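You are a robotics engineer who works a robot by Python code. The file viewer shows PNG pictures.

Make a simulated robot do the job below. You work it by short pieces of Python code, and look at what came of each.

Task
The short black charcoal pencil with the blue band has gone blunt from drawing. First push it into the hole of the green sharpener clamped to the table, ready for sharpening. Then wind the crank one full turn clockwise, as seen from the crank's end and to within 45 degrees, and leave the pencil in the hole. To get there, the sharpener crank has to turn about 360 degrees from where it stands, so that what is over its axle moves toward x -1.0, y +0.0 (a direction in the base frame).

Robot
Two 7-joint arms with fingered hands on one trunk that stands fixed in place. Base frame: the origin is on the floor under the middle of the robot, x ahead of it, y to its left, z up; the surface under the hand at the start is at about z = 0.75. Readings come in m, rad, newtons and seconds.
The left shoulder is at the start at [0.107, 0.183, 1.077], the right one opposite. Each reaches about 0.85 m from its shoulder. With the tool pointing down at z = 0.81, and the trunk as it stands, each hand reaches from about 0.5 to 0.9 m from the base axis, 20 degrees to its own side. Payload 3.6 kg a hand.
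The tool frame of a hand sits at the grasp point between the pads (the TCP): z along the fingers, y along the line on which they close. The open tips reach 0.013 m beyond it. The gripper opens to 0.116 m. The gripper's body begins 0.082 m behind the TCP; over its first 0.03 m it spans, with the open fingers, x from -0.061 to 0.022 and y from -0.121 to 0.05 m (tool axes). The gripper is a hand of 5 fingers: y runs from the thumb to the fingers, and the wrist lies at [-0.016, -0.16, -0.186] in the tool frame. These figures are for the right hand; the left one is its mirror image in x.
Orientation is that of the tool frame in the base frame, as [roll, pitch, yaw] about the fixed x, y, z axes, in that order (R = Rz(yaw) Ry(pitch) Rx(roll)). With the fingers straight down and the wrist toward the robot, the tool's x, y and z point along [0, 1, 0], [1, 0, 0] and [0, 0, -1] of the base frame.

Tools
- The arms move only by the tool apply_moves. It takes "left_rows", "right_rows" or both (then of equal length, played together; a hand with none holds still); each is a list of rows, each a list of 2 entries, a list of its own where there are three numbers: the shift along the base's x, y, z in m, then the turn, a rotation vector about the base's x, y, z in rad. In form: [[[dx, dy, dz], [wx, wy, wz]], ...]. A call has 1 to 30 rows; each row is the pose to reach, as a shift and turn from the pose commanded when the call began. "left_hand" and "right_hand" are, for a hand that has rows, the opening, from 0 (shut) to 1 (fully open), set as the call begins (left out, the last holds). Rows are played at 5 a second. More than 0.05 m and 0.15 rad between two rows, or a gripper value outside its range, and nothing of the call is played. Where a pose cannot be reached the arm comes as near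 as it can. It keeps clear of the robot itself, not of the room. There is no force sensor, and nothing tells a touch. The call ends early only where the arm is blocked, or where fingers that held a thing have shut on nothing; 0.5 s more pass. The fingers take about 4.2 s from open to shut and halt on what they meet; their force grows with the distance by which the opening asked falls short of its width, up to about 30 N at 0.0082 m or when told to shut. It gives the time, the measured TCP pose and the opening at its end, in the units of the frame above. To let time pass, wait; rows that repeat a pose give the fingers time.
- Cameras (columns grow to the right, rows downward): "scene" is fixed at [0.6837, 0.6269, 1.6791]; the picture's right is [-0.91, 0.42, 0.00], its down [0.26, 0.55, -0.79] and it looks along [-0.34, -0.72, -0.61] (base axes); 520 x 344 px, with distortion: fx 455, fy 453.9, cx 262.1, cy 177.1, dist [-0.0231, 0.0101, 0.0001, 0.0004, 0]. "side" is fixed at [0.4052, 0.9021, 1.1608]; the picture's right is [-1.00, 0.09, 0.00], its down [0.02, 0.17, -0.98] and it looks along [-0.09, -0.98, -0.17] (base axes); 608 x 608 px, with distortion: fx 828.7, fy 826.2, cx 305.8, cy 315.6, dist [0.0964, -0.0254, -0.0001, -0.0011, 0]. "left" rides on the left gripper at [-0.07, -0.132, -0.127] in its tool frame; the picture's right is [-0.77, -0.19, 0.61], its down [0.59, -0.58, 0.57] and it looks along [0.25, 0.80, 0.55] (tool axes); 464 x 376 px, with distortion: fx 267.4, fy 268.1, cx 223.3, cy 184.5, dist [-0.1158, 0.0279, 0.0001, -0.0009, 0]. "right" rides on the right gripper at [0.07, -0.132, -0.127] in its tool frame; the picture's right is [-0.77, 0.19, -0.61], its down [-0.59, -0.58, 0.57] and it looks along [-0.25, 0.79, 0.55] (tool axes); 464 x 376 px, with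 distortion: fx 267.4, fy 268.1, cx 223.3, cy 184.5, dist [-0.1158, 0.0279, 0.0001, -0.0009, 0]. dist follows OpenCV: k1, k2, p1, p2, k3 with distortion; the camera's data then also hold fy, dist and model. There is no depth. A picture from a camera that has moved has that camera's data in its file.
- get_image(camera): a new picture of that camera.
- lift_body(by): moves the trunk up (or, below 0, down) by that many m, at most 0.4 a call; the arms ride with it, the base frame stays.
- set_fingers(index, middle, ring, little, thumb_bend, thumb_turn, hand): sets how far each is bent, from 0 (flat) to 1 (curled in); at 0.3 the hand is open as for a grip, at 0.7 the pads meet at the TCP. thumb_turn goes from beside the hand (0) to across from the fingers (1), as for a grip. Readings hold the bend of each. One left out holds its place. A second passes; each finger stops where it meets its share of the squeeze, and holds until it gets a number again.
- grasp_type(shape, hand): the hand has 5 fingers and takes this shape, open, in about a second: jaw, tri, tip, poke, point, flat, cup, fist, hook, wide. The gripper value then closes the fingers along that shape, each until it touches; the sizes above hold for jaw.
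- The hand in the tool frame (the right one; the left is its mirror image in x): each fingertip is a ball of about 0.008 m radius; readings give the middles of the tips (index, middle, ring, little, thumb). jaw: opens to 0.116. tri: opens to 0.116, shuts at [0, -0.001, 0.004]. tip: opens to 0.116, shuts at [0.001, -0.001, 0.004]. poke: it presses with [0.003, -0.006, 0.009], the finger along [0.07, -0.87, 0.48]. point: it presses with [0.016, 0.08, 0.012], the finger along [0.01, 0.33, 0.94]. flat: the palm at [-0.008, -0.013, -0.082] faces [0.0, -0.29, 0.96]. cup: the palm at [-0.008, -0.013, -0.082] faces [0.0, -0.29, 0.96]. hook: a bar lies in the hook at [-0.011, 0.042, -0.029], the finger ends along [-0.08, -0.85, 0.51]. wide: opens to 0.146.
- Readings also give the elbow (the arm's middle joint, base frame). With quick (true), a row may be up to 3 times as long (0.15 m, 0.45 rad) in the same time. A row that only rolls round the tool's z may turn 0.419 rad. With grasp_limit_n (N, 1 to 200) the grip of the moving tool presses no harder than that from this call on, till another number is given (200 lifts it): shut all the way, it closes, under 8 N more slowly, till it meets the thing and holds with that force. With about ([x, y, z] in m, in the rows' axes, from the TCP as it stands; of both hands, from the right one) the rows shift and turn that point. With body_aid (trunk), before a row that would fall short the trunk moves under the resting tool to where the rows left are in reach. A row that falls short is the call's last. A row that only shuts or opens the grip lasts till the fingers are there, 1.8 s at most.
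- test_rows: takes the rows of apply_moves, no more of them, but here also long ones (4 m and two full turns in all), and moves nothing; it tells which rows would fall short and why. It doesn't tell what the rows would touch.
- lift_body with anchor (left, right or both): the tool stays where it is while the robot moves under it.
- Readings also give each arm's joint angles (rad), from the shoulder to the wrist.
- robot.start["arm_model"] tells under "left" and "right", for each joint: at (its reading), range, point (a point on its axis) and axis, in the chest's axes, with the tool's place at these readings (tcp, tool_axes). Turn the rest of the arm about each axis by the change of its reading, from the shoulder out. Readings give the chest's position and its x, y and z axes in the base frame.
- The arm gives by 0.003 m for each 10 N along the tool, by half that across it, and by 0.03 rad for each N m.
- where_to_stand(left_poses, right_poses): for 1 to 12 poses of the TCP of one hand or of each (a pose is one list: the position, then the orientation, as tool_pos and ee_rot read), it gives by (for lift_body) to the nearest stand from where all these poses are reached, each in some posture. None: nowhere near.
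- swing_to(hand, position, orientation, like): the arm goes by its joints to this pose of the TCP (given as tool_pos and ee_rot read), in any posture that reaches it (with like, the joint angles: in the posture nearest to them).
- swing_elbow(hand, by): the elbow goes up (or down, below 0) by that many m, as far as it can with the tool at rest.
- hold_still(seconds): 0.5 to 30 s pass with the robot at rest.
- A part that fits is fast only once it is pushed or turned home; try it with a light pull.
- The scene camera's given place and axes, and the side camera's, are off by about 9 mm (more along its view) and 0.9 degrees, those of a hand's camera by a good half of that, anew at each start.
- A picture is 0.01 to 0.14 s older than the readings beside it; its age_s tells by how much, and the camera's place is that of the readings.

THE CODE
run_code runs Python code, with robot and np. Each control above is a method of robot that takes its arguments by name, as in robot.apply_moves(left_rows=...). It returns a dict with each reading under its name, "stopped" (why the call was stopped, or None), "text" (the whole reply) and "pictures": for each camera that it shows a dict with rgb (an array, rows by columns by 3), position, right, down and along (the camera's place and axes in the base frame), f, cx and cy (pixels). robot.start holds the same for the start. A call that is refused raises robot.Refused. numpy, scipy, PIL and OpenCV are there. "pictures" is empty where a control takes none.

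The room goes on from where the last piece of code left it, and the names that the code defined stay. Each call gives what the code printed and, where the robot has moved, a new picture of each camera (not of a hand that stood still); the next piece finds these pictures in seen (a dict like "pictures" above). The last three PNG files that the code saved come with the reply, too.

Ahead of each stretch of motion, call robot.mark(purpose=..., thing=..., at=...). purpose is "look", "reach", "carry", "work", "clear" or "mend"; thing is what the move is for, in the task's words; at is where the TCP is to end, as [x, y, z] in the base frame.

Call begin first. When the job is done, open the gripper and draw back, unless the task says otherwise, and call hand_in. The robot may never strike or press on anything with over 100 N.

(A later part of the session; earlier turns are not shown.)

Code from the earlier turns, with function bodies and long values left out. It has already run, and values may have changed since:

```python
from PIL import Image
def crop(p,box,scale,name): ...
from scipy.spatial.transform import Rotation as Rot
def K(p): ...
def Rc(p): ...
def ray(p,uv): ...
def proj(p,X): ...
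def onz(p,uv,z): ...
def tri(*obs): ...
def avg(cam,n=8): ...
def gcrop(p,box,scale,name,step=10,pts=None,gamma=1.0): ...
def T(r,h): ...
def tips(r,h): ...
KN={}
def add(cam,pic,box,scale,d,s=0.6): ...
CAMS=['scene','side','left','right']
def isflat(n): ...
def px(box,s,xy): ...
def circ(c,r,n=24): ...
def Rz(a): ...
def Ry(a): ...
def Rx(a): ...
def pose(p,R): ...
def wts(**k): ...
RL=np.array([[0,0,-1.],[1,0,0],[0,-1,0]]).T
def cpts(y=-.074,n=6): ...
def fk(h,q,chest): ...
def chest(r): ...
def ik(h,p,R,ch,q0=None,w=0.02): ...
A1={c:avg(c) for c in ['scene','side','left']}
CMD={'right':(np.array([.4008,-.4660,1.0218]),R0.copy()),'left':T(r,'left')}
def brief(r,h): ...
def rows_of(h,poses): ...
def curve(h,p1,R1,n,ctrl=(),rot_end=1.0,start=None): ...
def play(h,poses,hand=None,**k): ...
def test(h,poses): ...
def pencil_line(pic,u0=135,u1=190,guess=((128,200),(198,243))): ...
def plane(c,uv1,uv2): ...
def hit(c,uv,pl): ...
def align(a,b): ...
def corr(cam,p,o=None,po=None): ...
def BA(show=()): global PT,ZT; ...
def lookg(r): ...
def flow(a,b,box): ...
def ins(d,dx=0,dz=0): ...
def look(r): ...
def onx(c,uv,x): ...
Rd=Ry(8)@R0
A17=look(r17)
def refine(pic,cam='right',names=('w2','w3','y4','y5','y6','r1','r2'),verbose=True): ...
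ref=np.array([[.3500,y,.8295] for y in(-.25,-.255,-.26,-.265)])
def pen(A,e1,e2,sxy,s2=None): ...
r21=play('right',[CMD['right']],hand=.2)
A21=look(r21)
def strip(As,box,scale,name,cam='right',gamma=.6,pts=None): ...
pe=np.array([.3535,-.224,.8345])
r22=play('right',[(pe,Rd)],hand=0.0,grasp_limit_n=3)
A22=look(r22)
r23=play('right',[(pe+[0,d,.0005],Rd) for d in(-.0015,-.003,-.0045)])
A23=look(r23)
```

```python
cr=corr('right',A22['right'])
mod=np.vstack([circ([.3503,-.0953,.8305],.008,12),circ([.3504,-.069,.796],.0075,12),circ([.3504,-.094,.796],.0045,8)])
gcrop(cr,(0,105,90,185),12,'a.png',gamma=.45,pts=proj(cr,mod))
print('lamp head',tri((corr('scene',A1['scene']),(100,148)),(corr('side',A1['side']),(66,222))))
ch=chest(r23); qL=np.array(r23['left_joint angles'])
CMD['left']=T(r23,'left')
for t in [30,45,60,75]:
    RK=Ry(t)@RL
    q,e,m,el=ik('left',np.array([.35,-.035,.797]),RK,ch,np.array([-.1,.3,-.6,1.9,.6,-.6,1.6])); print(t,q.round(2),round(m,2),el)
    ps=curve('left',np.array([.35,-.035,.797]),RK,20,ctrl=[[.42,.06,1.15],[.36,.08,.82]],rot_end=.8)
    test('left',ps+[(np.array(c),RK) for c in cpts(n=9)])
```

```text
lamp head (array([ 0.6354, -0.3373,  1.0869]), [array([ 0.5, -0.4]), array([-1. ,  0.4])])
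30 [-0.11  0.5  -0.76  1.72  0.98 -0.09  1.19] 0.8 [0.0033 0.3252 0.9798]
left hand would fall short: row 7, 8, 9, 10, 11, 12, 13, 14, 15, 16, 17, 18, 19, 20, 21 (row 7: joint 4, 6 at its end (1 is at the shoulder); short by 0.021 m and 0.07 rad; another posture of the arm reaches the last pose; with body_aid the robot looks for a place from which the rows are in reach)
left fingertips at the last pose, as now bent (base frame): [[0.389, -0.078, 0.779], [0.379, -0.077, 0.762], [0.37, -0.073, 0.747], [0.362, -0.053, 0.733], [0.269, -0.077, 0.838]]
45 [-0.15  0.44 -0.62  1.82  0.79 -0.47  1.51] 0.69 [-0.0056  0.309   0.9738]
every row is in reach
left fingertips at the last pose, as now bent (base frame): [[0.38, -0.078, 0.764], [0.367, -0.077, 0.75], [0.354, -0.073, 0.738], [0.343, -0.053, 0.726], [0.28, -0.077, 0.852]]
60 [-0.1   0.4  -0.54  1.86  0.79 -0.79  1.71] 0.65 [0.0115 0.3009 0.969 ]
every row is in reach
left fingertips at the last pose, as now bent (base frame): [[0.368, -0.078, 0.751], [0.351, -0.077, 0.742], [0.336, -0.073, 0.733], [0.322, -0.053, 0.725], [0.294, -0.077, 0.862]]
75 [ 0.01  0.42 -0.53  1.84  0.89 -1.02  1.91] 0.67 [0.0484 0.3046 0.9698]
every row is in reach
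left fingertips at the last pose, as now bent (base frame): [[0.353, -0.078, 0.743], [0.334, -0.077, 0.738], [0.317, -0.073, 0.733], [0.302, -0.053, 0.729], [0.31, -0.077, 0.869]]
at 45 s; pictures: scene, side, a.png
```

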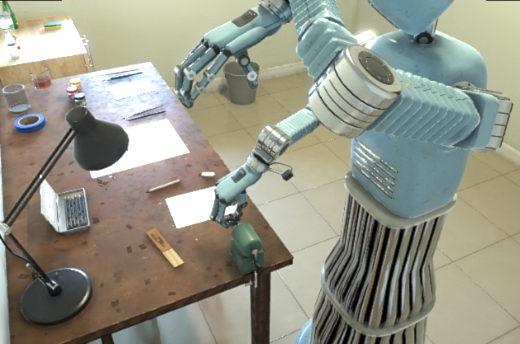

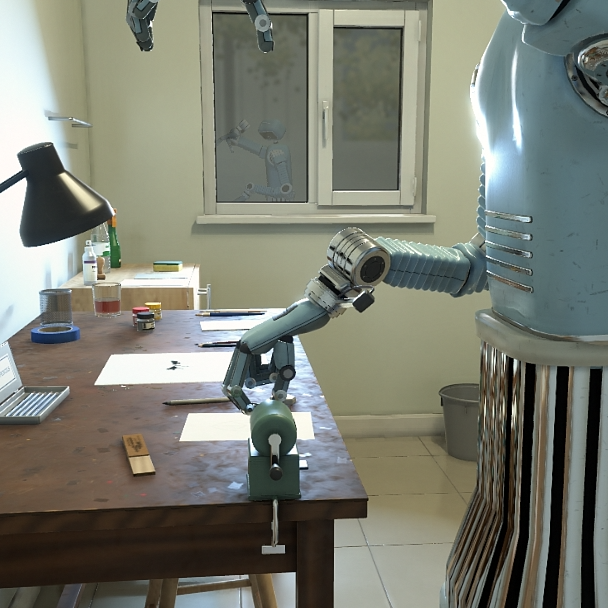

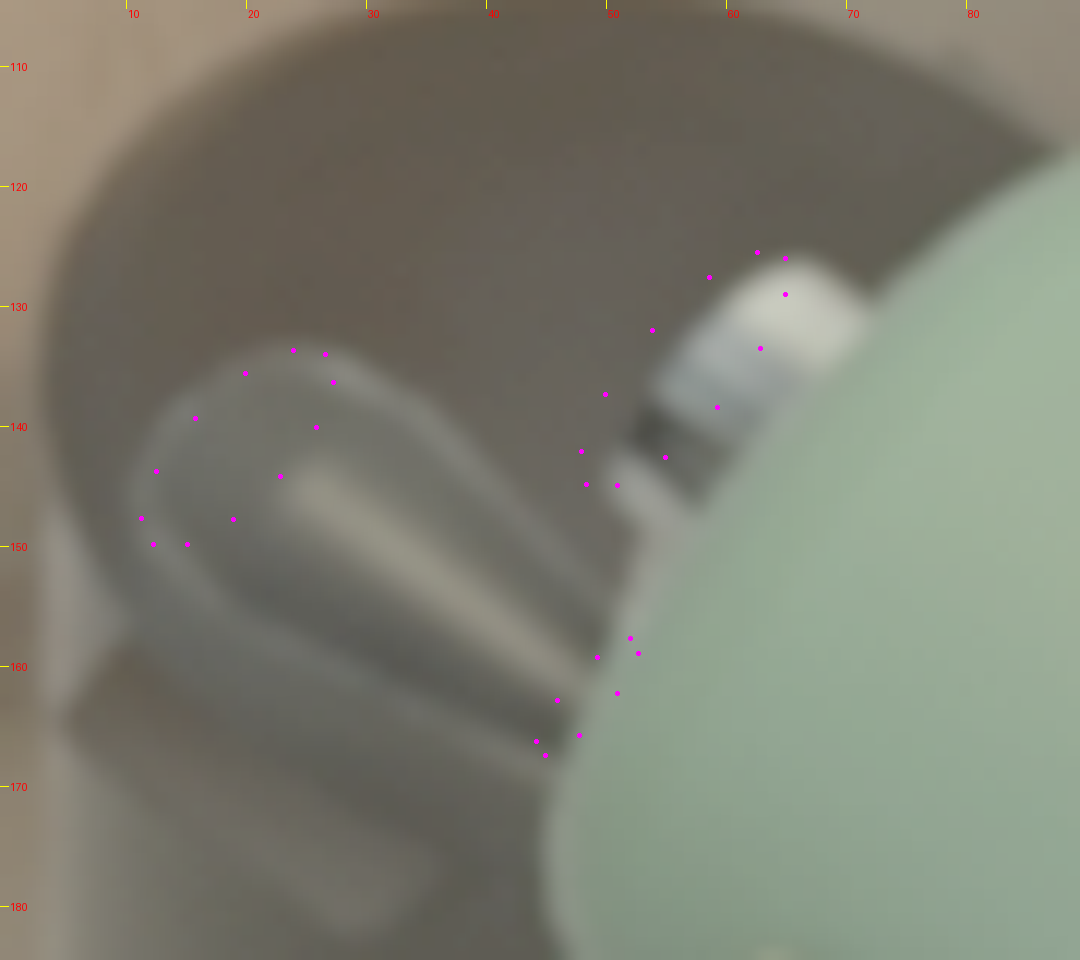

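```python
RK=Ry(60)@RL
KN0=np.array([.3504,-.074,.7962])
preL=KN0+[0,.034,0]
psL=curve('left',preL,RK,20,ctrl=[[.47,.03,1.15],[.36,.07,.81]],rot_end=.85)
pr,Rr=CMD['right']
pR=pr+[.05,-.07,.09]
psR=[CMD['right']]*4+curve('right',pR,Rz(18)@Rr,9,ctrl=[pr+[.008,-.005,.06]])
psR+= [psR[-1]]*(20-len(psR))
print(robot.test_rows(left_rows=rows_of('left',psL),right_rows=rows_of('right',psR))['text'])
print(max(np.linalg.norm(a[0]-b[0]) for a,b in zip(psL,psL[1:])),max(Rot.from_matrix(a[1]@b[1].T).magnitude() for a,b in zip(psL,psL[1:])))
print(np.array([np.r_[p,p+R@np.array([.016,-.16,-.186])] for p,R in psL]).round(3))
```

```text
every row is in reach
left fingertips at the last pose, as now bent (base frame): [[0.391, -0.044, 0.743], [0.374, -0.043, 0.734], [0.359, -0.039, 0.725], [0.345, -0.019, 0.717], [0.317, -0.043, 0.854]]
right fingertips at the last pose, as now bent (base frame): [[0.406, -0.286, 0.921], [0.411, -0.305, 0.922], [0.395, -0.327, 0.986], [0.399, -0.338, 0.994], [0.39, -0.302, 0.924]]
0.044604164740186136 0.142001203605686
[[ 0.428 -0.074  1.295  0.272 -0.054  1.484]
 [ 0.431 -0.064  1.28   0.281 -0.039  1.472]
 [ 0.434 -0.052  1.259  0.29  -0.019  1.455]
 [ 0.436 -0.04   1.232  0.299  0.003  1.433]
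 [ 0.436 -0.026  1.201  0.308  0.028  1.404]
 [ 0.434 -0.013  1.165  0.314  0.054  1.369]
 [ 0.43  -0.001  1.126  0.318  0.08   1.329]
 [ 0.424  0.009  1.084  0.319  0.106  1.284]
 [ 0.417  0.017  1.041  0.318  0.129  1.236]
 [ 0.408  0.022  0.998  0.314  0.149  1.186]
 [ 0.399  0.025  0.957  0.307  0.165  1.137]
 [ 0.389  0.024  0.919  0.299  0.177  1.089]
 [ 0.38   0.021  0.886  0.29   0.184  1.046]
 [ 0.372  0.015  0.858  0.282  0.187  1.009]
 [ 0.365  0.007  0.836  0.274  0.185  0.978]
 [ 0.359 -0.003  0.819  0.267  0.18   0.955]
 [ 0.355 -0.013  0.808  0.262  0.173  0.938]
 [ 0.353 -0.024  0.801  0.259  0.162  0.932]
 [ 0.351 -0.033  0.798  0.257  0.153  0.928]
 [ 0.35  -0.04   0.796  0.257  0.146  0.927]]
at 45 s; pictures: scene, side
```

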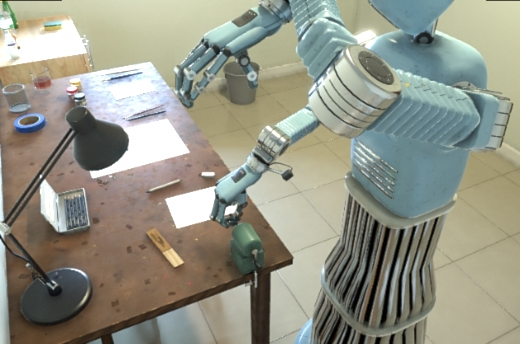

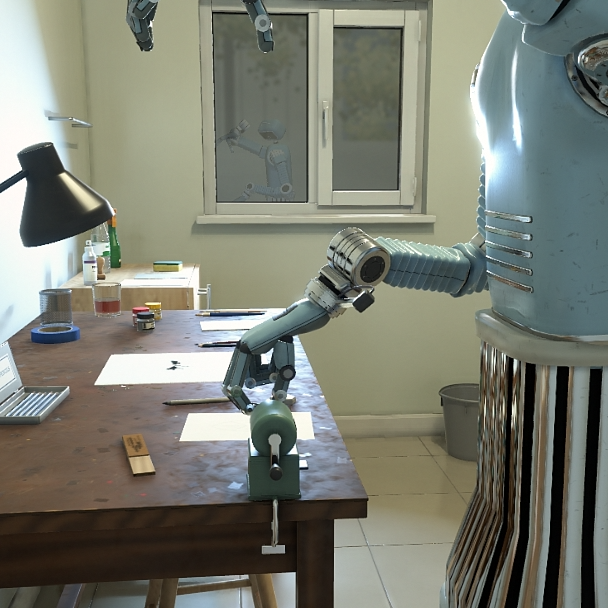

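```python
robot.mark(purpose='clear',thing='short black charcoal pencil with the blue band',at=[float(v) for v in pR])
r24=play('right',psR[:13],hand=.4)
robot.mark(purpose='reach',thing='sharpener crank knob',at=[float(v) for v in KN0])
r=robot.grasp_type(shape='tri',hand='left'); CMD['left']=T(r,'left')
psL=curve('left',preL,RK,20,ctrl=[[.47,.03,1.15],[.36,.07,.81]],rot_end=.85)
r25=play('left',psL,hand=.3)
A25={c:avg(c) for c in CAMS}
AX=np.array([.3503,-.097,.8305])
mod=np.vstack([circ(AX,.008,12),circ([.3504,-.070,.796],.0075,12),tips(r25,'left')[[0,1,4]]])
c=corr('left',A25['left']);gcrop(c,(140,120,380,330),5,'a.png',step=20,gamma=.55,pts=proj(c,mod))
c=corr('right',A25['right']);gcrop(c,(0,120,260,330),4,'b.png',step=20,gamma=.55,pts=proj(c,np.vstack([mod,ref])))
c=corr('side',A25['side']);gcrop(c,(225,400,345,530),8,'c.png',gamma=.55,pts=proj(c,mod))
```

```text
t 49.3 stopped None
  tool_pos [0.4041, -0.2973, 0.9251]
  ee_rot [-2.995, 0.0, 1.883]
  opening 0.0458
  bend [0.54, 0.54, 0.95, 0.96, 0.54, 1.0]
  fingertips [[0.0099, 0.0309, 0.0051], [-0.0087, 0.0307, 0.0043], [-0.0257, -0.0263, -0.0512], [-0.0375, -0.0289, -0.0598], [0.0002, -0.0311, 0.0048]]
  joint angles [-0.152, 1.124, -0.023, 2.194, 0.925, -0.97, 0.253]
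  elbow [0.0198, -0.4762, 1.1267]
  err [0.0006 0.0012 0.0001] [-0.002  0.007 -0.002] chest [0.014, -0.0009, 1.263]
t 54.6 stopped None
  tool_pos [0.3501, -0.038, 0.7961]
  ee_rot [-1.572, 0.522, -3.135]
  opening 0.0347
  bend [0.58, 0.58, 0.95, 0.96, 0.58, 1.0]
  fingertips [[-0.0093, 0.0251, 0.0049], [0.0099, 0.0253, 0.0034], [0.0251, -0.0276, -0.0508], [0.0366, -0.0287, -0.0603], [0.0005, -0.0251, 0.0043]]
  joint angles [0.197, 0.712, -0.995, 1.878, 0.564, -0.483, 2.354]
  elbow [0.0992, 0.3743, 1.0164]
  err [-0.0003  0.002  -0.0001] [0.001 0.002 0.007] chest [0.0139, -0.0008, 1.2632]
at 55 s; pictures: scene, right, left, side, a.png, b.png, c.png
```

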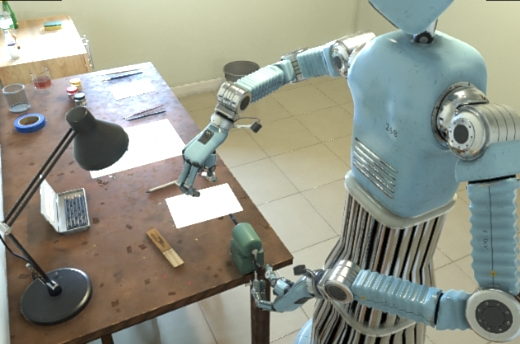

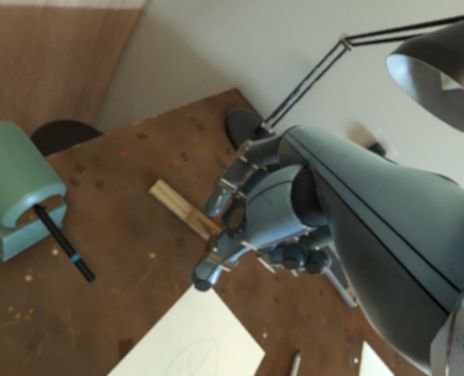

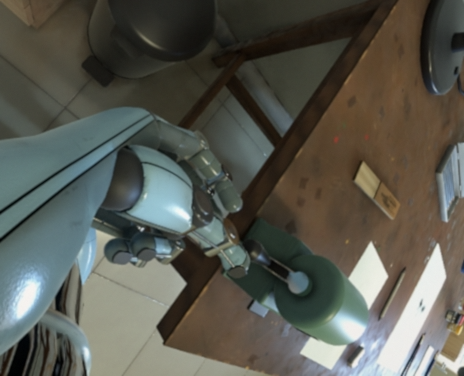

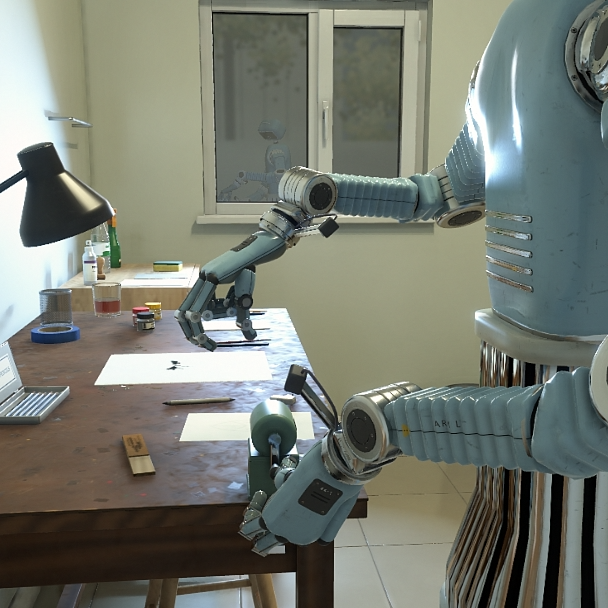

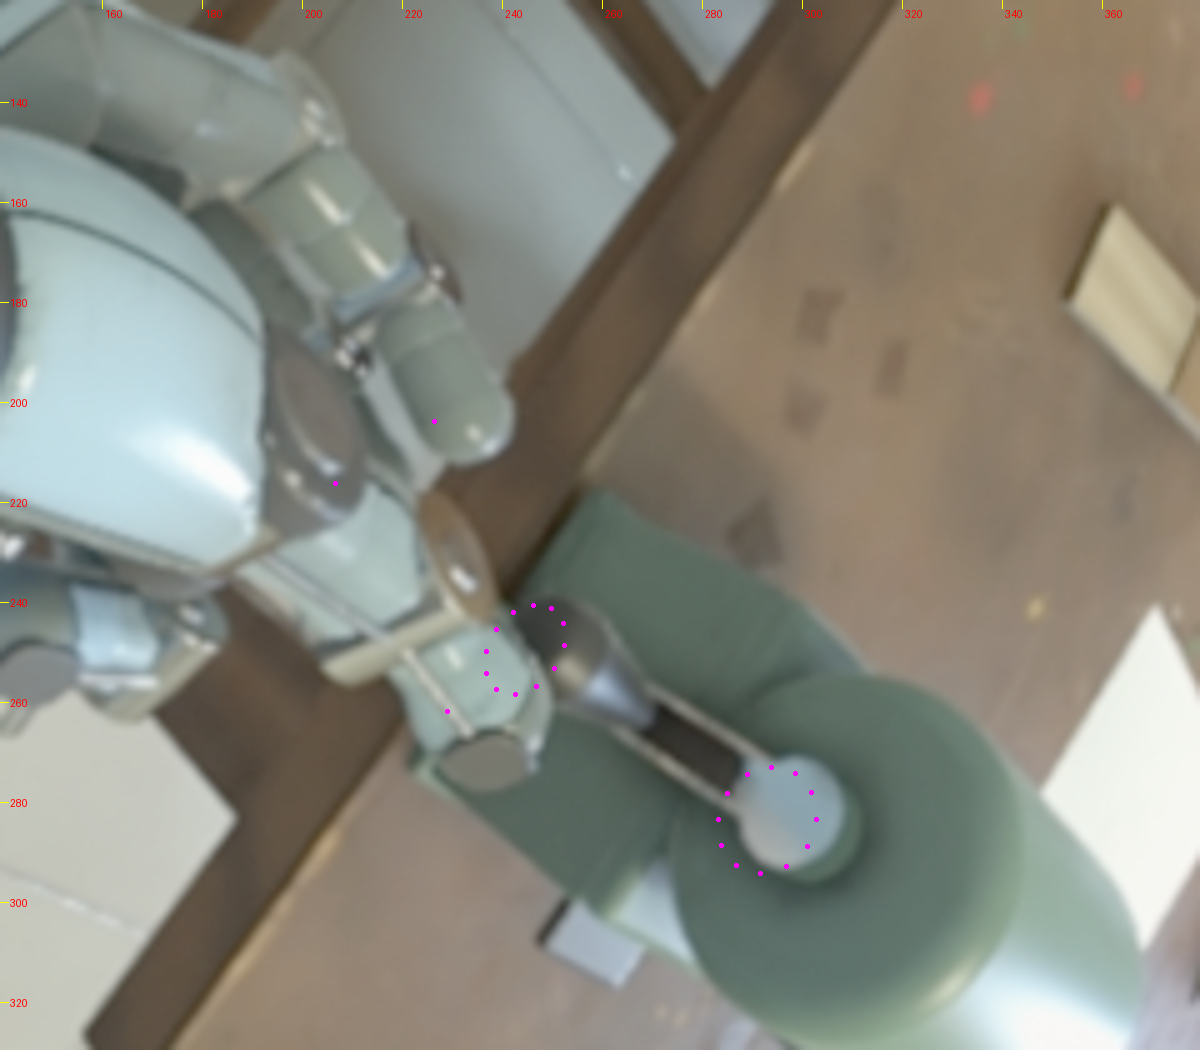

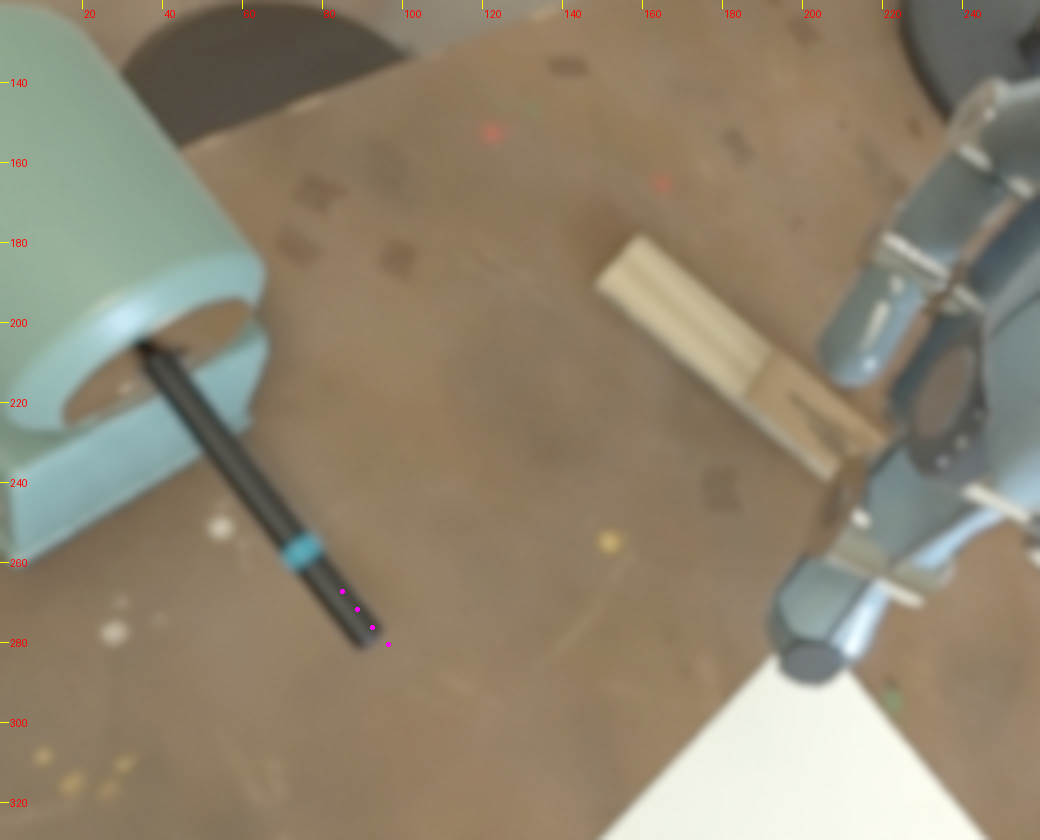

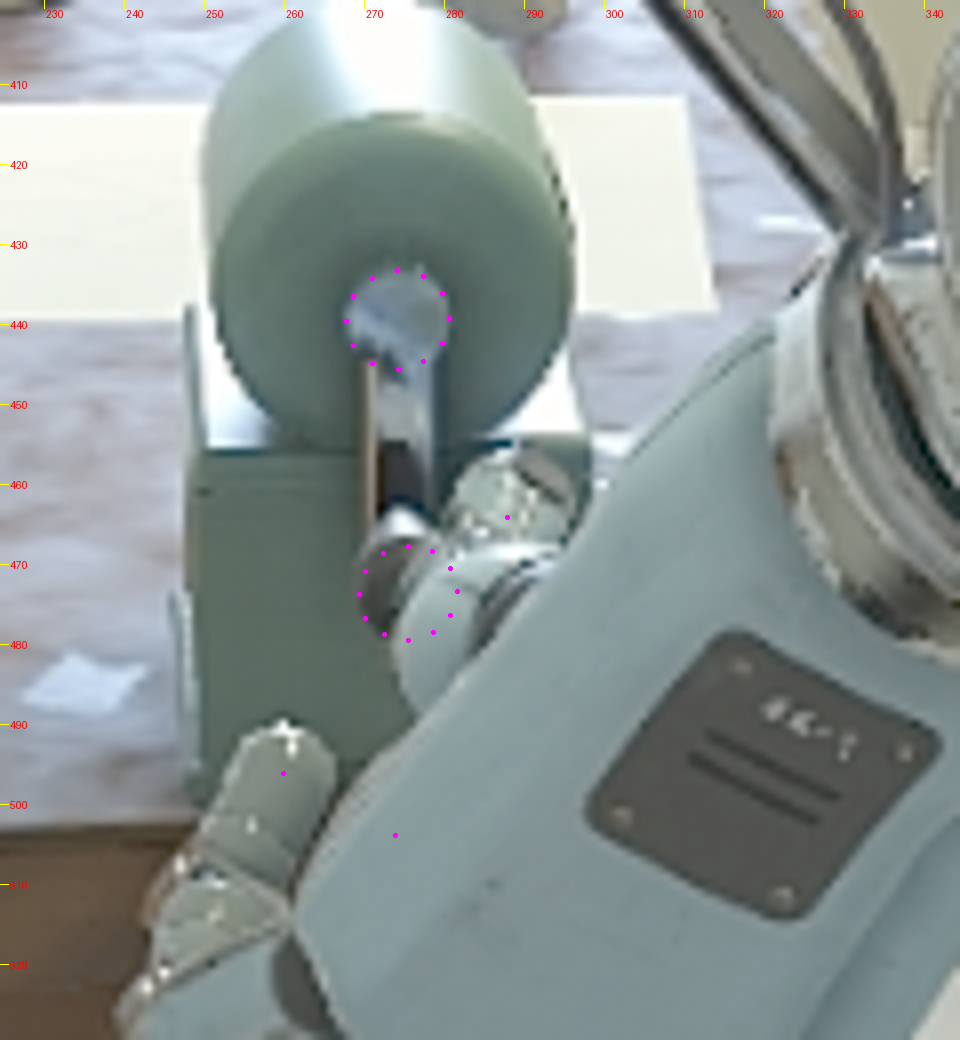

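```python
add('left',A25['left'],(140,120),5,dict(r2=(980,99),r1=(1133,86),sb4=(1116,202),sb3=(1067,303),d7=(817,310),d8=(890,369),d9=(804,410),y1=(1036,607),sp2=(1157,602),Hub=(790,812)))
add('left',A25['left'],(140,120),5,dict(LI5=(462,415),LT5=(480,705)),1.5)
add('side',A25['side'],(225,400),8,dict(LI5=(286,770),LT5=(510,507)),1.0)
t=tips(r25,'left');KN.update(LI5=t[0],LT5=t[4])
BA()
c=corr('left',A25['left'])
hub=PT['Hub']
def knob(r,y0=hub[1]): 
    return np.vstack([circ([hub[0],y0+dy,hub[2]-r],rr,16) for dy,rr in[(0,.0045),(.020,.0078),(.027,.0072)]]+[circ(hub,.008,16)])
gcrop(c,(230,225,320,305),12,'a.png',gamma=.5,pts=proj(c,knob(.035)))
c=corr('side',A1['side']);gcrop(c,(255,425,295,485),16,'b.png',gamma=.5,pts=proj(c,knob(.035)))
c=refine(A22['right']);gcrop(c,(0,115,80,180),12,'c.png',gamma=.45,pts=proj(c,knob(.035)))
```

```text
scene rms 0.27 []
right rms 0.17 []
left rms 0.23 []
side rms 0.34 [('LL0', array([-1.3,  0.7]))]
right rms 0.16 []
side rms 0.43 []
right rms 0.12 []
side rms 0.13 []
scene rms 0.11 []
right rms 0.15 []
right rms 0.13 []
scene rms 0.22 []
left rms 0.3 []
side rms 0.49 []
ZT 0.7487385160710465 0.0007317478834392359
{'scene': array([ 0.0017,  0.0041, -0.0113, -0.0014, -0.0135, -0.0114]), 'side': array([-0.0004, -0.0021,  0.0029, -0.0008, -0.0073, -0.0014]), 'left': array([-0.0023,  0.0024,  0.0028,  0.0094,  0.0015,  0.0031]), 'right': array([ 0.0041, -0.0007, -0.0049, -0.0021,  0.0008,  0.0004])}
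B1 [ 0.3803 -0.1067  0.8066] [0.0009 0.0031 0.0016]
B2 [ 0.3196 -0.1044  0.8074] [0.0009 0.0031 0.0016]
Hole [ 0.3502 -0.1862  0.8302] [0.0018 0.0012 0.0029]
Hub [ 0.3505 -0.0949  0.8312] [0.0006 0.0025 0.0015]
Knob [ 0.3508 -0.0666  0.7967] [0.0009 0.003  0.0016]
Pband [ 0.3554 -0.7435  0.7525] [0.001  0.0022 0.0019]
Pcone [ 0.4187 -0.714   0.7528] [0.001  0.0018 0.0017]
Pend [ 0.3332 -0.7512  0.7526] [0.0015 0.0069 0.0025]
Ptip [ 0.4384 -0.7061  0.7526] [0.0011 0.0017 0.0016]
Qcone [ 0.3495 -0.2583  0.8413] [0.0007 0.001  0.0009]
Qtip [ 0.3474 -0.237   0.8386] [0.0016 0.001  0.0027]
Scone [ 0.3505 -0.2233  0.8256] [0.001  0.001  0.0013]
tc [ 0.2312 -0.0977  0.7487] [0.001  0.002  0.0009]
tc2 [ 0.945  -0.1025  0.7487] [0.0034 0.0021 0.0009]
tc3 [ 0.2298 -1.5975  0.7488] [0.0026 0.0093 0.0009]
7 spots [ 0.0004 -0.0002 -0.0012 -0.0018 -0.0007 -0.0002] rms 0.11
at 55 s; pictures: a.png, b.png, c.png
```

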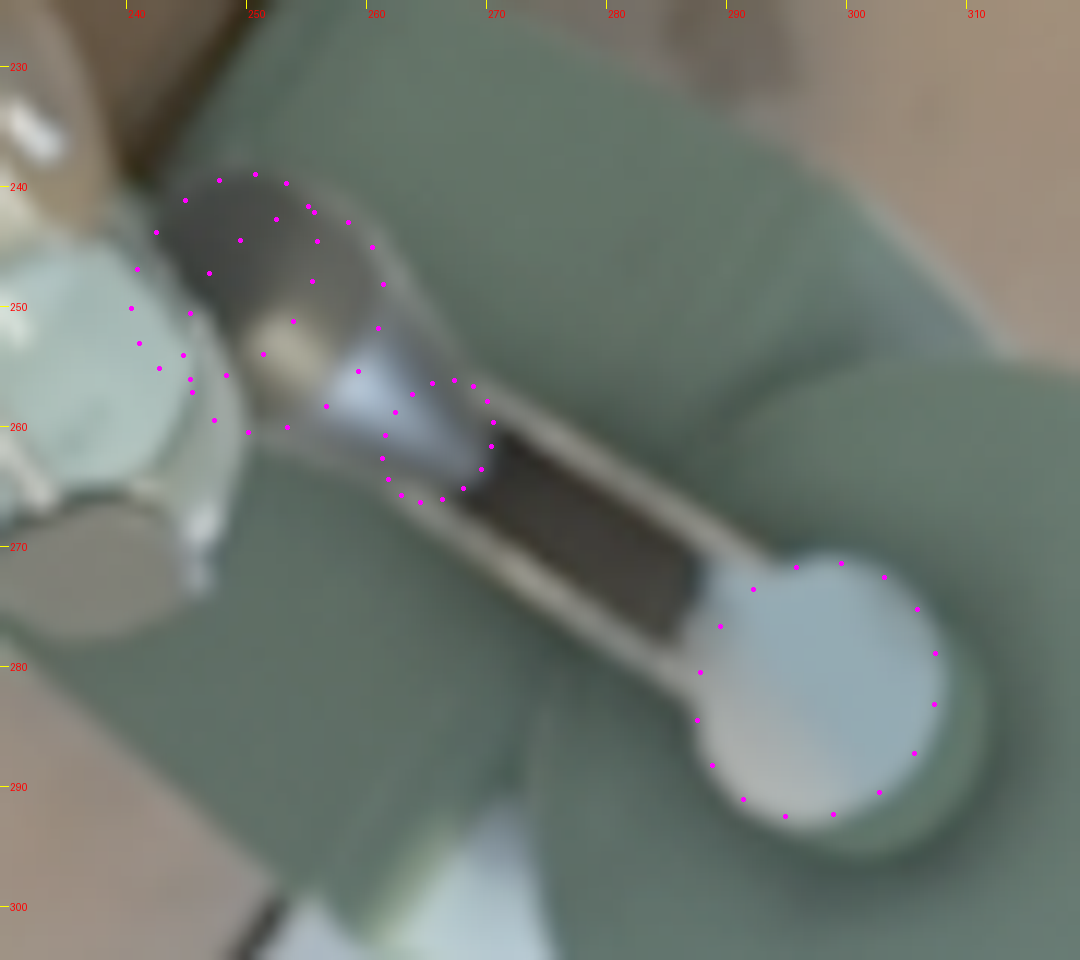

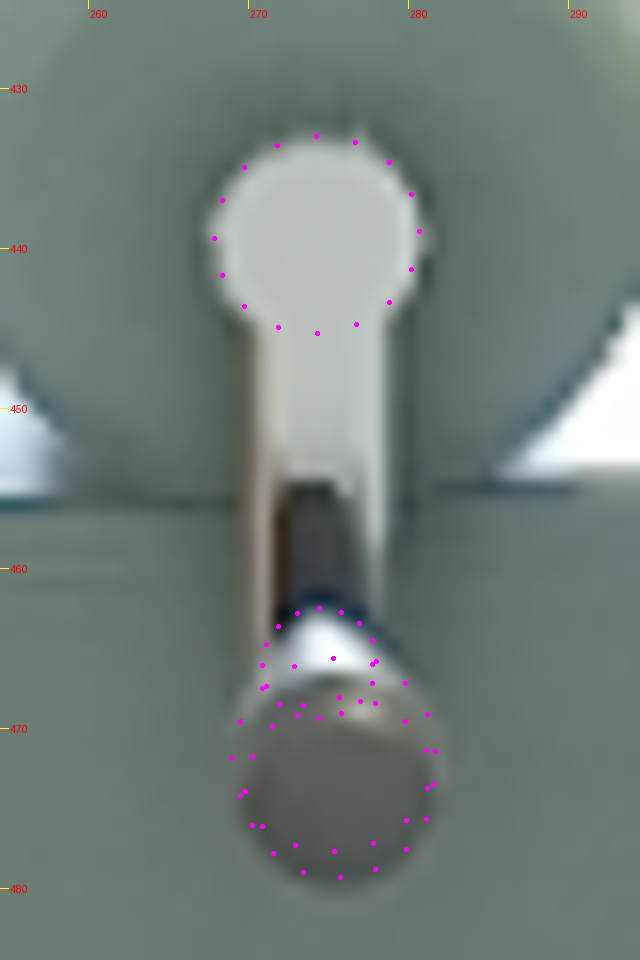

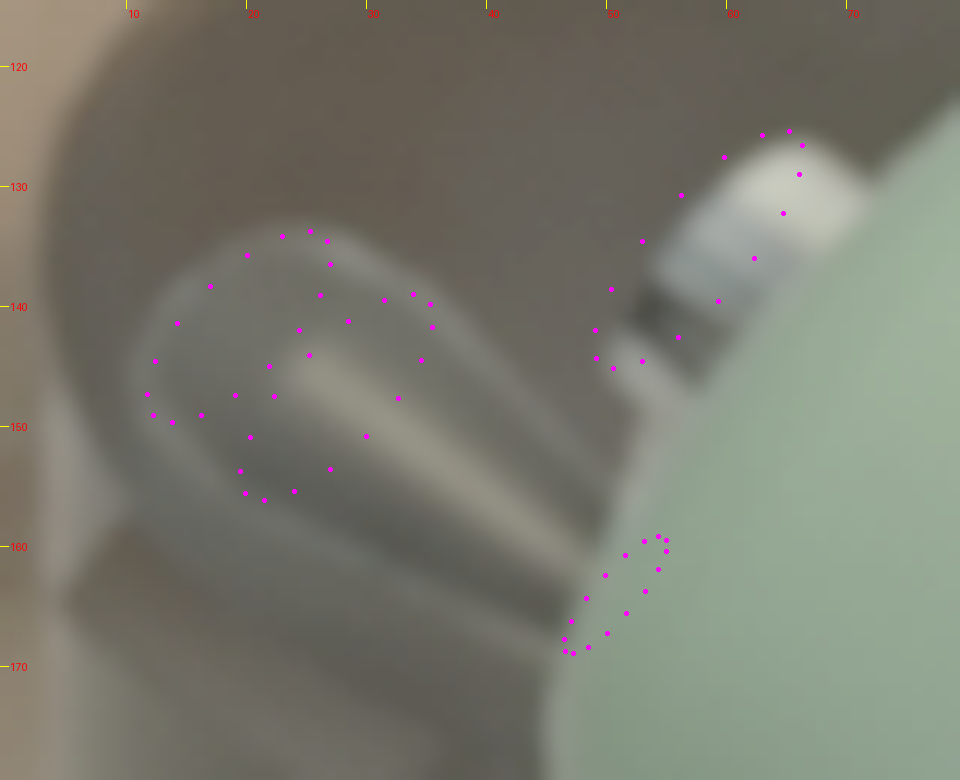

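```python
AX=np.array([.3505,-.0740,.8309]); RAD=.035
def kpos(a,off=np.array([0,-.0015,0])):
    a=np.radians(a); return AX+RAD*np.array([np.sin(a),0,-np.cos(a)])-RK@off
CMD['left']=(T(r25,'left')[0],CMD['left'][1])
robot.mark(purpose='reach',thing='sharpener crank knob',at=[float(v) for v in kpos(0)])
r26=play('left',curve('left',kpos(0),RK,4),hand=.2)
r26=play('left',[CMD['left']],hand=0.0,grasp_limit_n=8)
def lookc(r):
    A={c:avg(c,4) for c in CAMS}
    mod=np.vstack([circ(hub,.008,12),tips(r,'left')[[0,1,4]]])
    c=corr('left',A['left']);gcrop(c,(140,150,340,320),5,'a.png',step=20,gamma=.55,pts=proj(c,mod))
    c=corr('scene',A['scene']);gcrop(c,(215,205,305,300),9,'b.png',gamma=.7,pts=proj(c,mod))
    c=corr('side',A['side']);gcrop(c,(215,390,335,510),7,'c.png',gamma=.55,pts=proj(c,mod))
    return A
A26=lookc(r26)
```

```text
t 55.8 stopped None
  tool_pos [0.3512, -0.0744, 0.7947]
  ee_rot [-1.573, 0.522, -3.137]
  opening 0.0233
  bend [0.62, 0.62, 0.95, 0.96, 0.61, 1.0]
  fingertips [[-0.0091, 0.0194, 0.005], [0.0093, 0.0204, 0.0046], [0.0257, -0.0262, -0.0507], [0.0361, -0.0295, -0.0607], [-0.0001, -0.0205, 0.0051]]
  joint angles [0.192, 0.595, -0.981, 1.845, 0.496, -0.552, 2.361]
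  elbow [0.1007, 0.3467, 0.9956]
  err [-0.     -0.0004  0.0001] [0.002 0.002 0.006] chest [0.0131, -0.0, 1.2639]
t 57.5 stopped None
  tool_pos [0.351, -0.0762, 0.7945]
  ee_rot [-1.574, 0.519, -3.138]
  opening 0.0042
  bend [0.7, 0.71, 0.98, 1.0, 0.65, 1.0]
  fingertips [[-0.0101, 0.0069, 0.0037], [0.0092, 0.0063, 0.0034], [0.025, -0.0276, -0.0583], [0.0373, -0.0274, -0.0663], [-0.0002, -0.0169, 0.0023]]
  joint angles [0.192, 0.59, -0.981, 1.843, 0.494, -0.553, 2.363]
  elbow [0.0997, 0.3445, 0.993]
  err [-0.0002 -0.0022 -0.0001] [0.003 0.005 0.005] chest [0.0133, -0.0004, 1.2639]
at 58 s; pictures: scene, left, side, a.png, b.png, c.png
```

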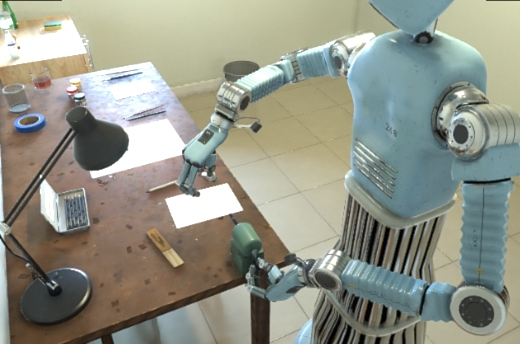

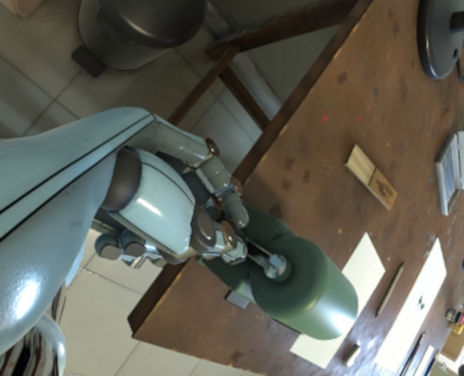

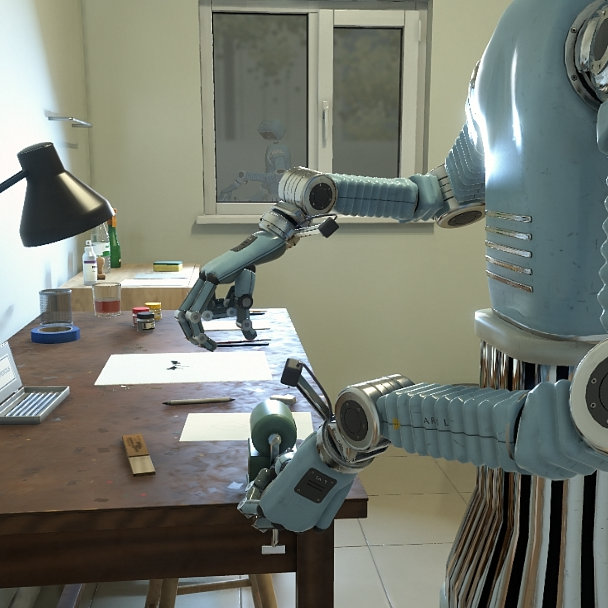

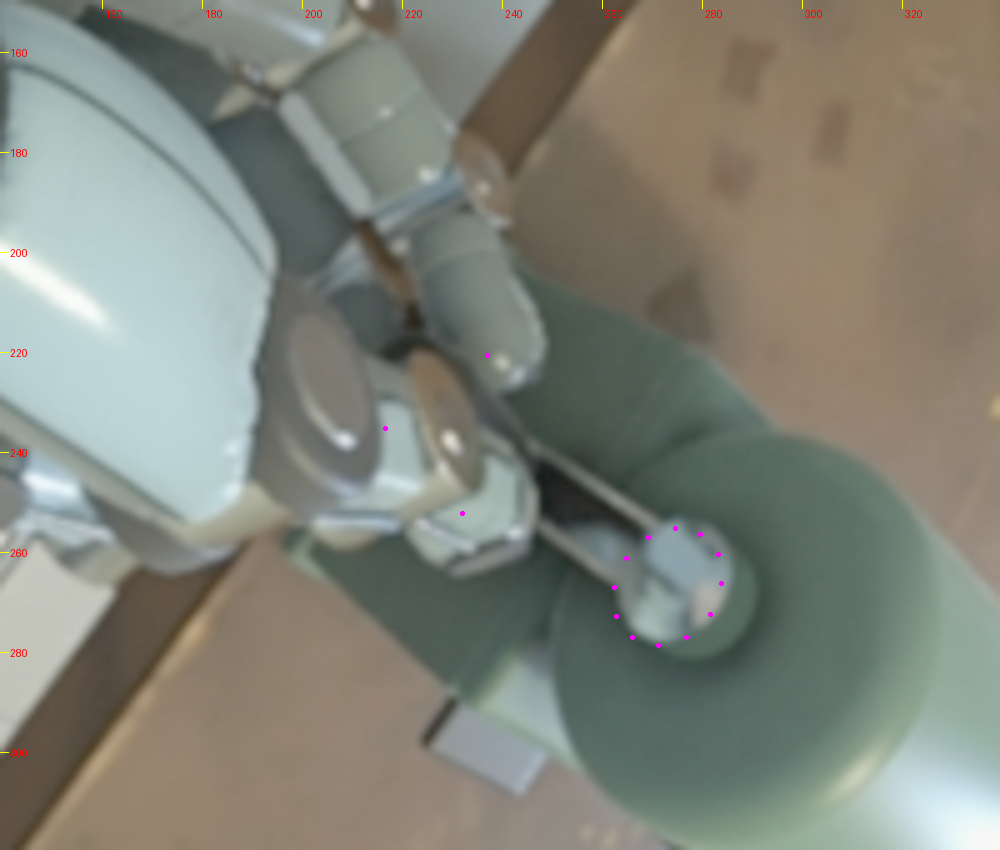

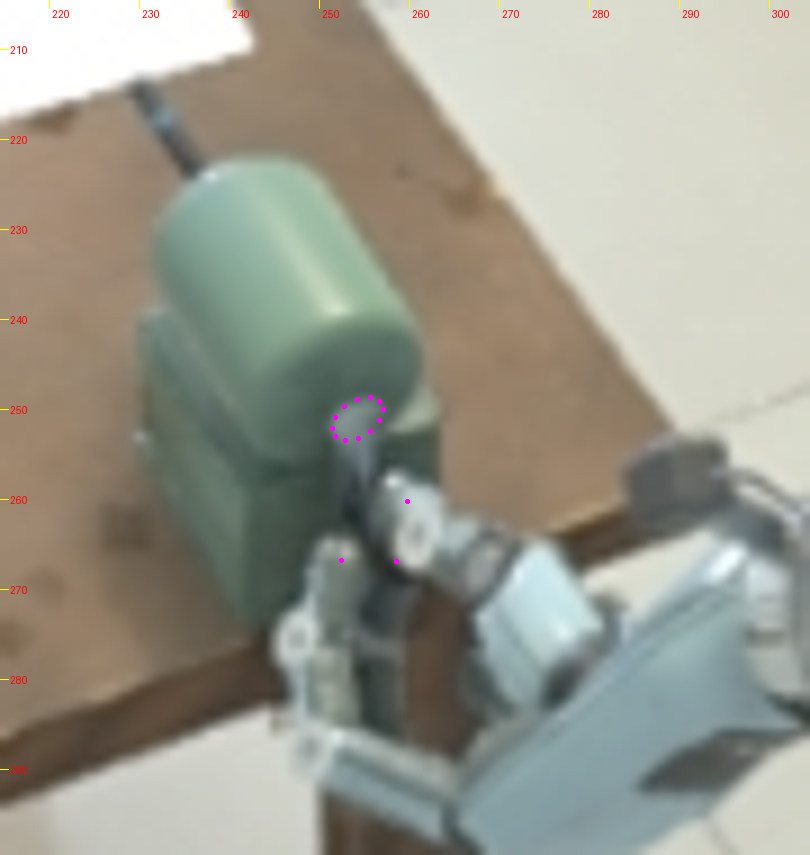

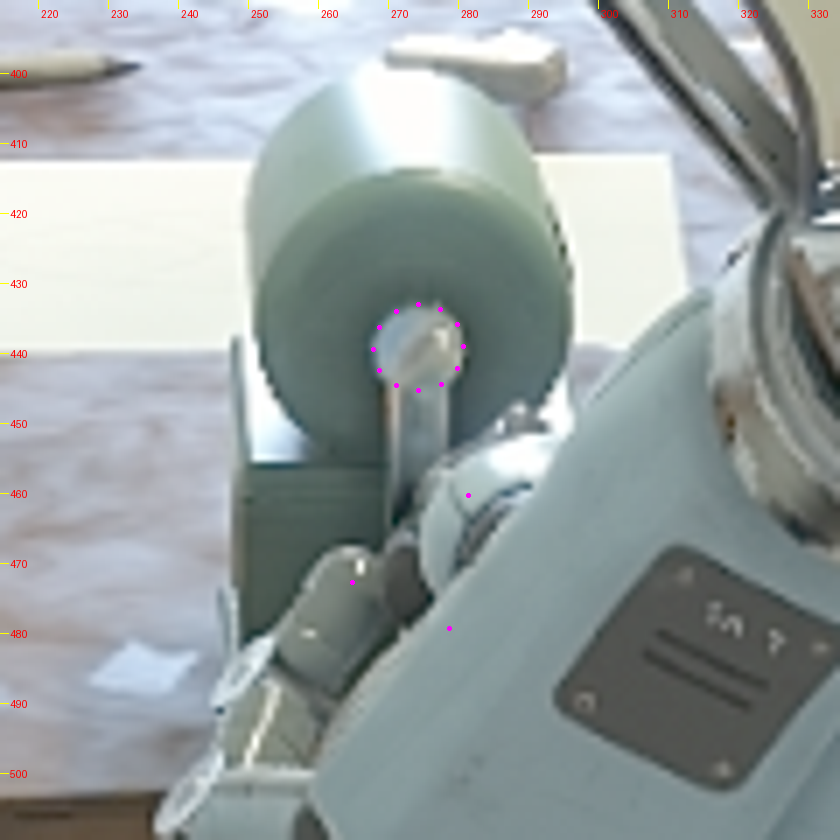

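```python
OFFK=np.array([-.0003,-.002,0])
robot.mark(purpose='work',thing='wind the sharpener crank one full turn clockwise',at=[float(v) for v in kpos(360,OFFK)])
ps=[(kpos(a,OFFK),RK) for a in (5,13,23,35,48,62,76,90,104,118,130)]
test('left',ps+[(kpos(a,OFFK),RK) for a in range(150,361,15)])
r27=play('left',ps)
A27=lookc(r27)
```

```text
every row is in reach
left fingertips at the last pose, as now bent (base frame): [[0.363, -0.078, 0.793], [0.346, -0.078, 0.784], [0.315, -0.017, 0.806], [0.305, -0.009, 0.8], [0.343, -0.078, 0.809]]
t 60.1 stopped None
  tool_pos [0.3804, -0.0756, 0.8515]
  ee_rot [-1.576, 0.526, -3.14]
  opening 0.0049
  bend [0.71, 0.69, 1.0, 1.0, 0.65, 1.0]
  fingertips [[-0.0089, 0.0031, 0.0045], [0.0095, 0.0095, 0.0045], [0.0262, -0.0252, -0.0647], [0.0382, -0.027, -0.0715], [0.0001, -0.0167, 0.0038]]
  joint angles [0.284, 0.634, -0.932, 1.967, 0.557, -0.693, 2.423]
  elbow [0.1283, 0.3545, 1.0108]
  err [ 0.0023 -0.0016 -0.    ] [ 0.005 -0.002  0.004] chest [0.0153, -0.0, 1.2626]
at 60 s; pictures: scene, left, side, a.png, b.png, c.png
```

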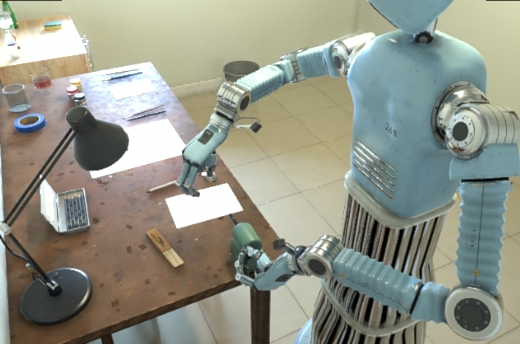

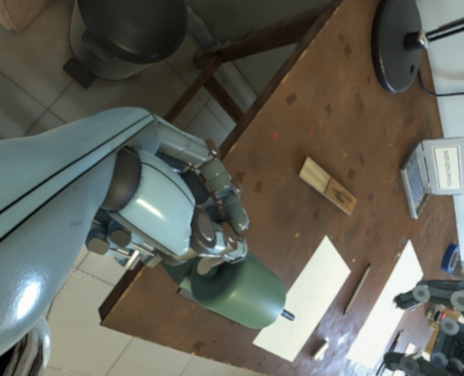

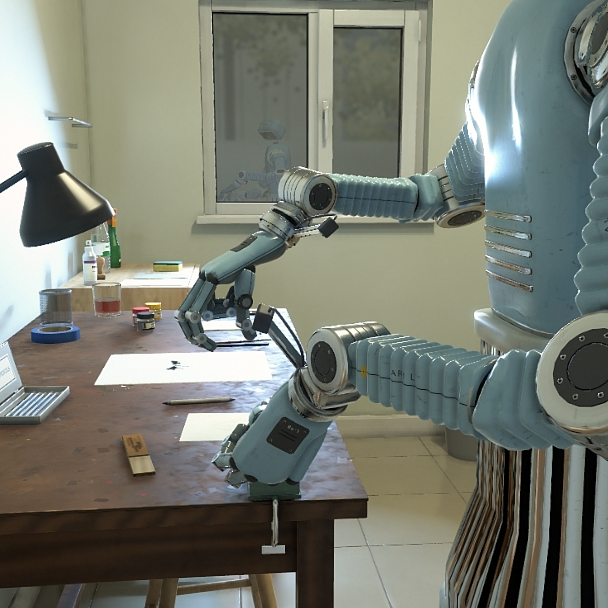

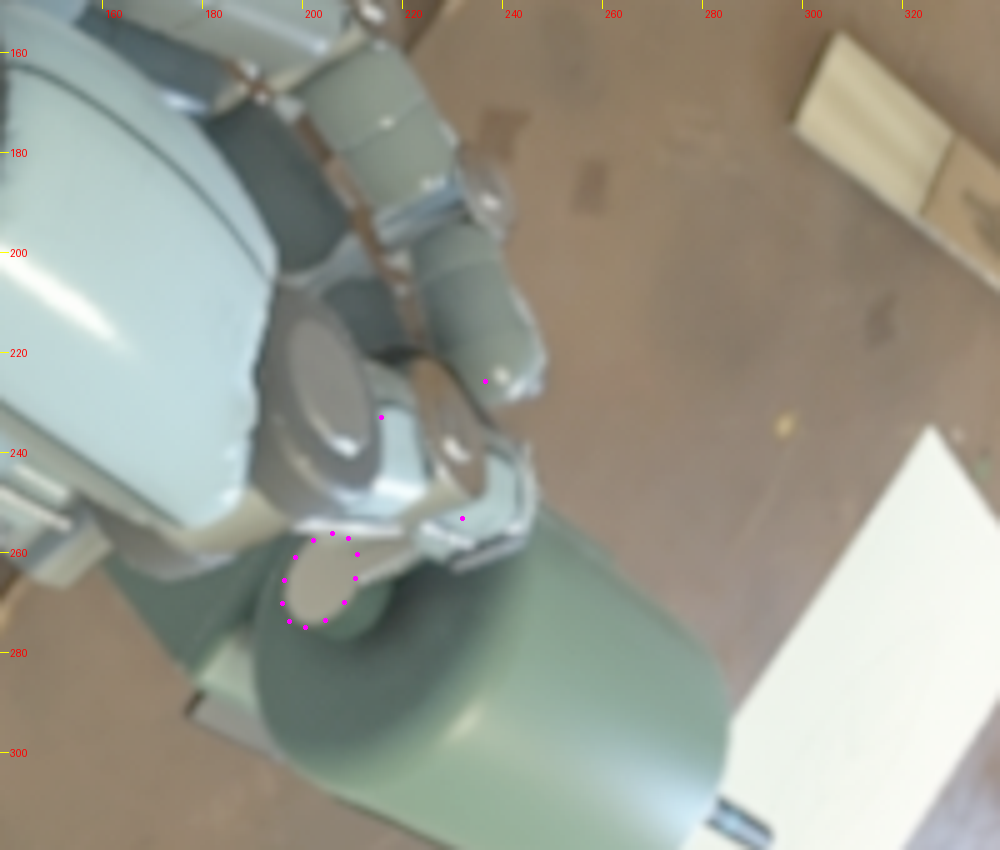

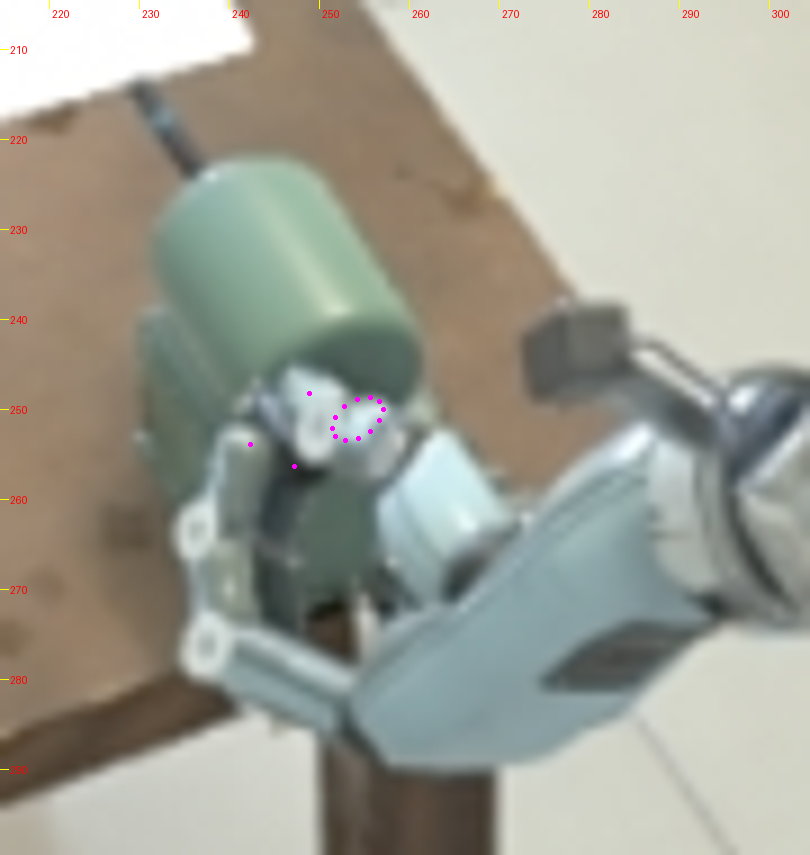

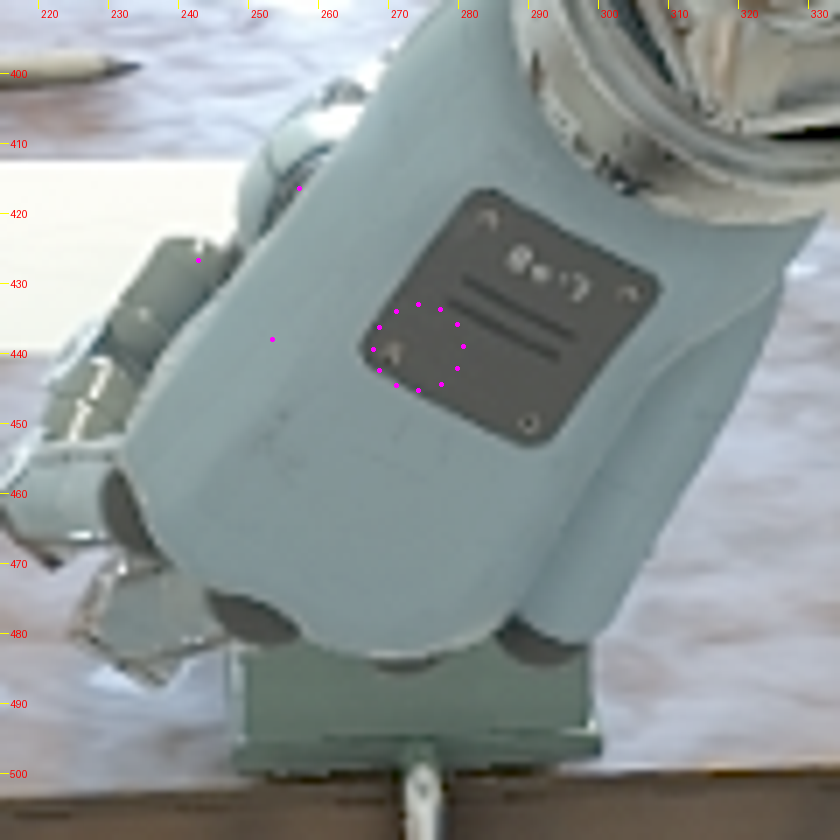

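```python
angs=[137,147,159,173,187,201,215,229,243,257,271,285,299,313,326,338,348,356,361]
ps=[(kpos(a,OFFK)+[-.001,0,0],RK) for a in angs]
r28=play('left',ps)
A28=lookc(r28)
```

```text
t 64.2 stopped None
  tool_pos [0.3479, -0.0744, 0.7895]
  ee_rot [-1.58, 0.52, 3.141]
  opening 0.0038
  bend [0.69, 0.72, 1.0, 1.0, 0.65, 1.0]
  fingertips [[-0.0095, 0.0079, 0.0057], [0.0105, 0.0015, 0.0043], [0.0262, -0.0252, -0.0647], [0.0382, -0.027, -0.0715], [0.0045, -0.013, 0.0026]]
  joint angles [0.204, 0.602, -1.009, 1.836, 0.468, -0.536, 2.398]
  elbow [0.1039, 0.3453, 0.9954]
  err [-0.003  -0.0004 -0.0045] [0.008 0.004 0.004] chest [0.0151, -0.0, 1.2623]
at 64 s; pictures: scene, left, side, a.png, b.png, c.png
```

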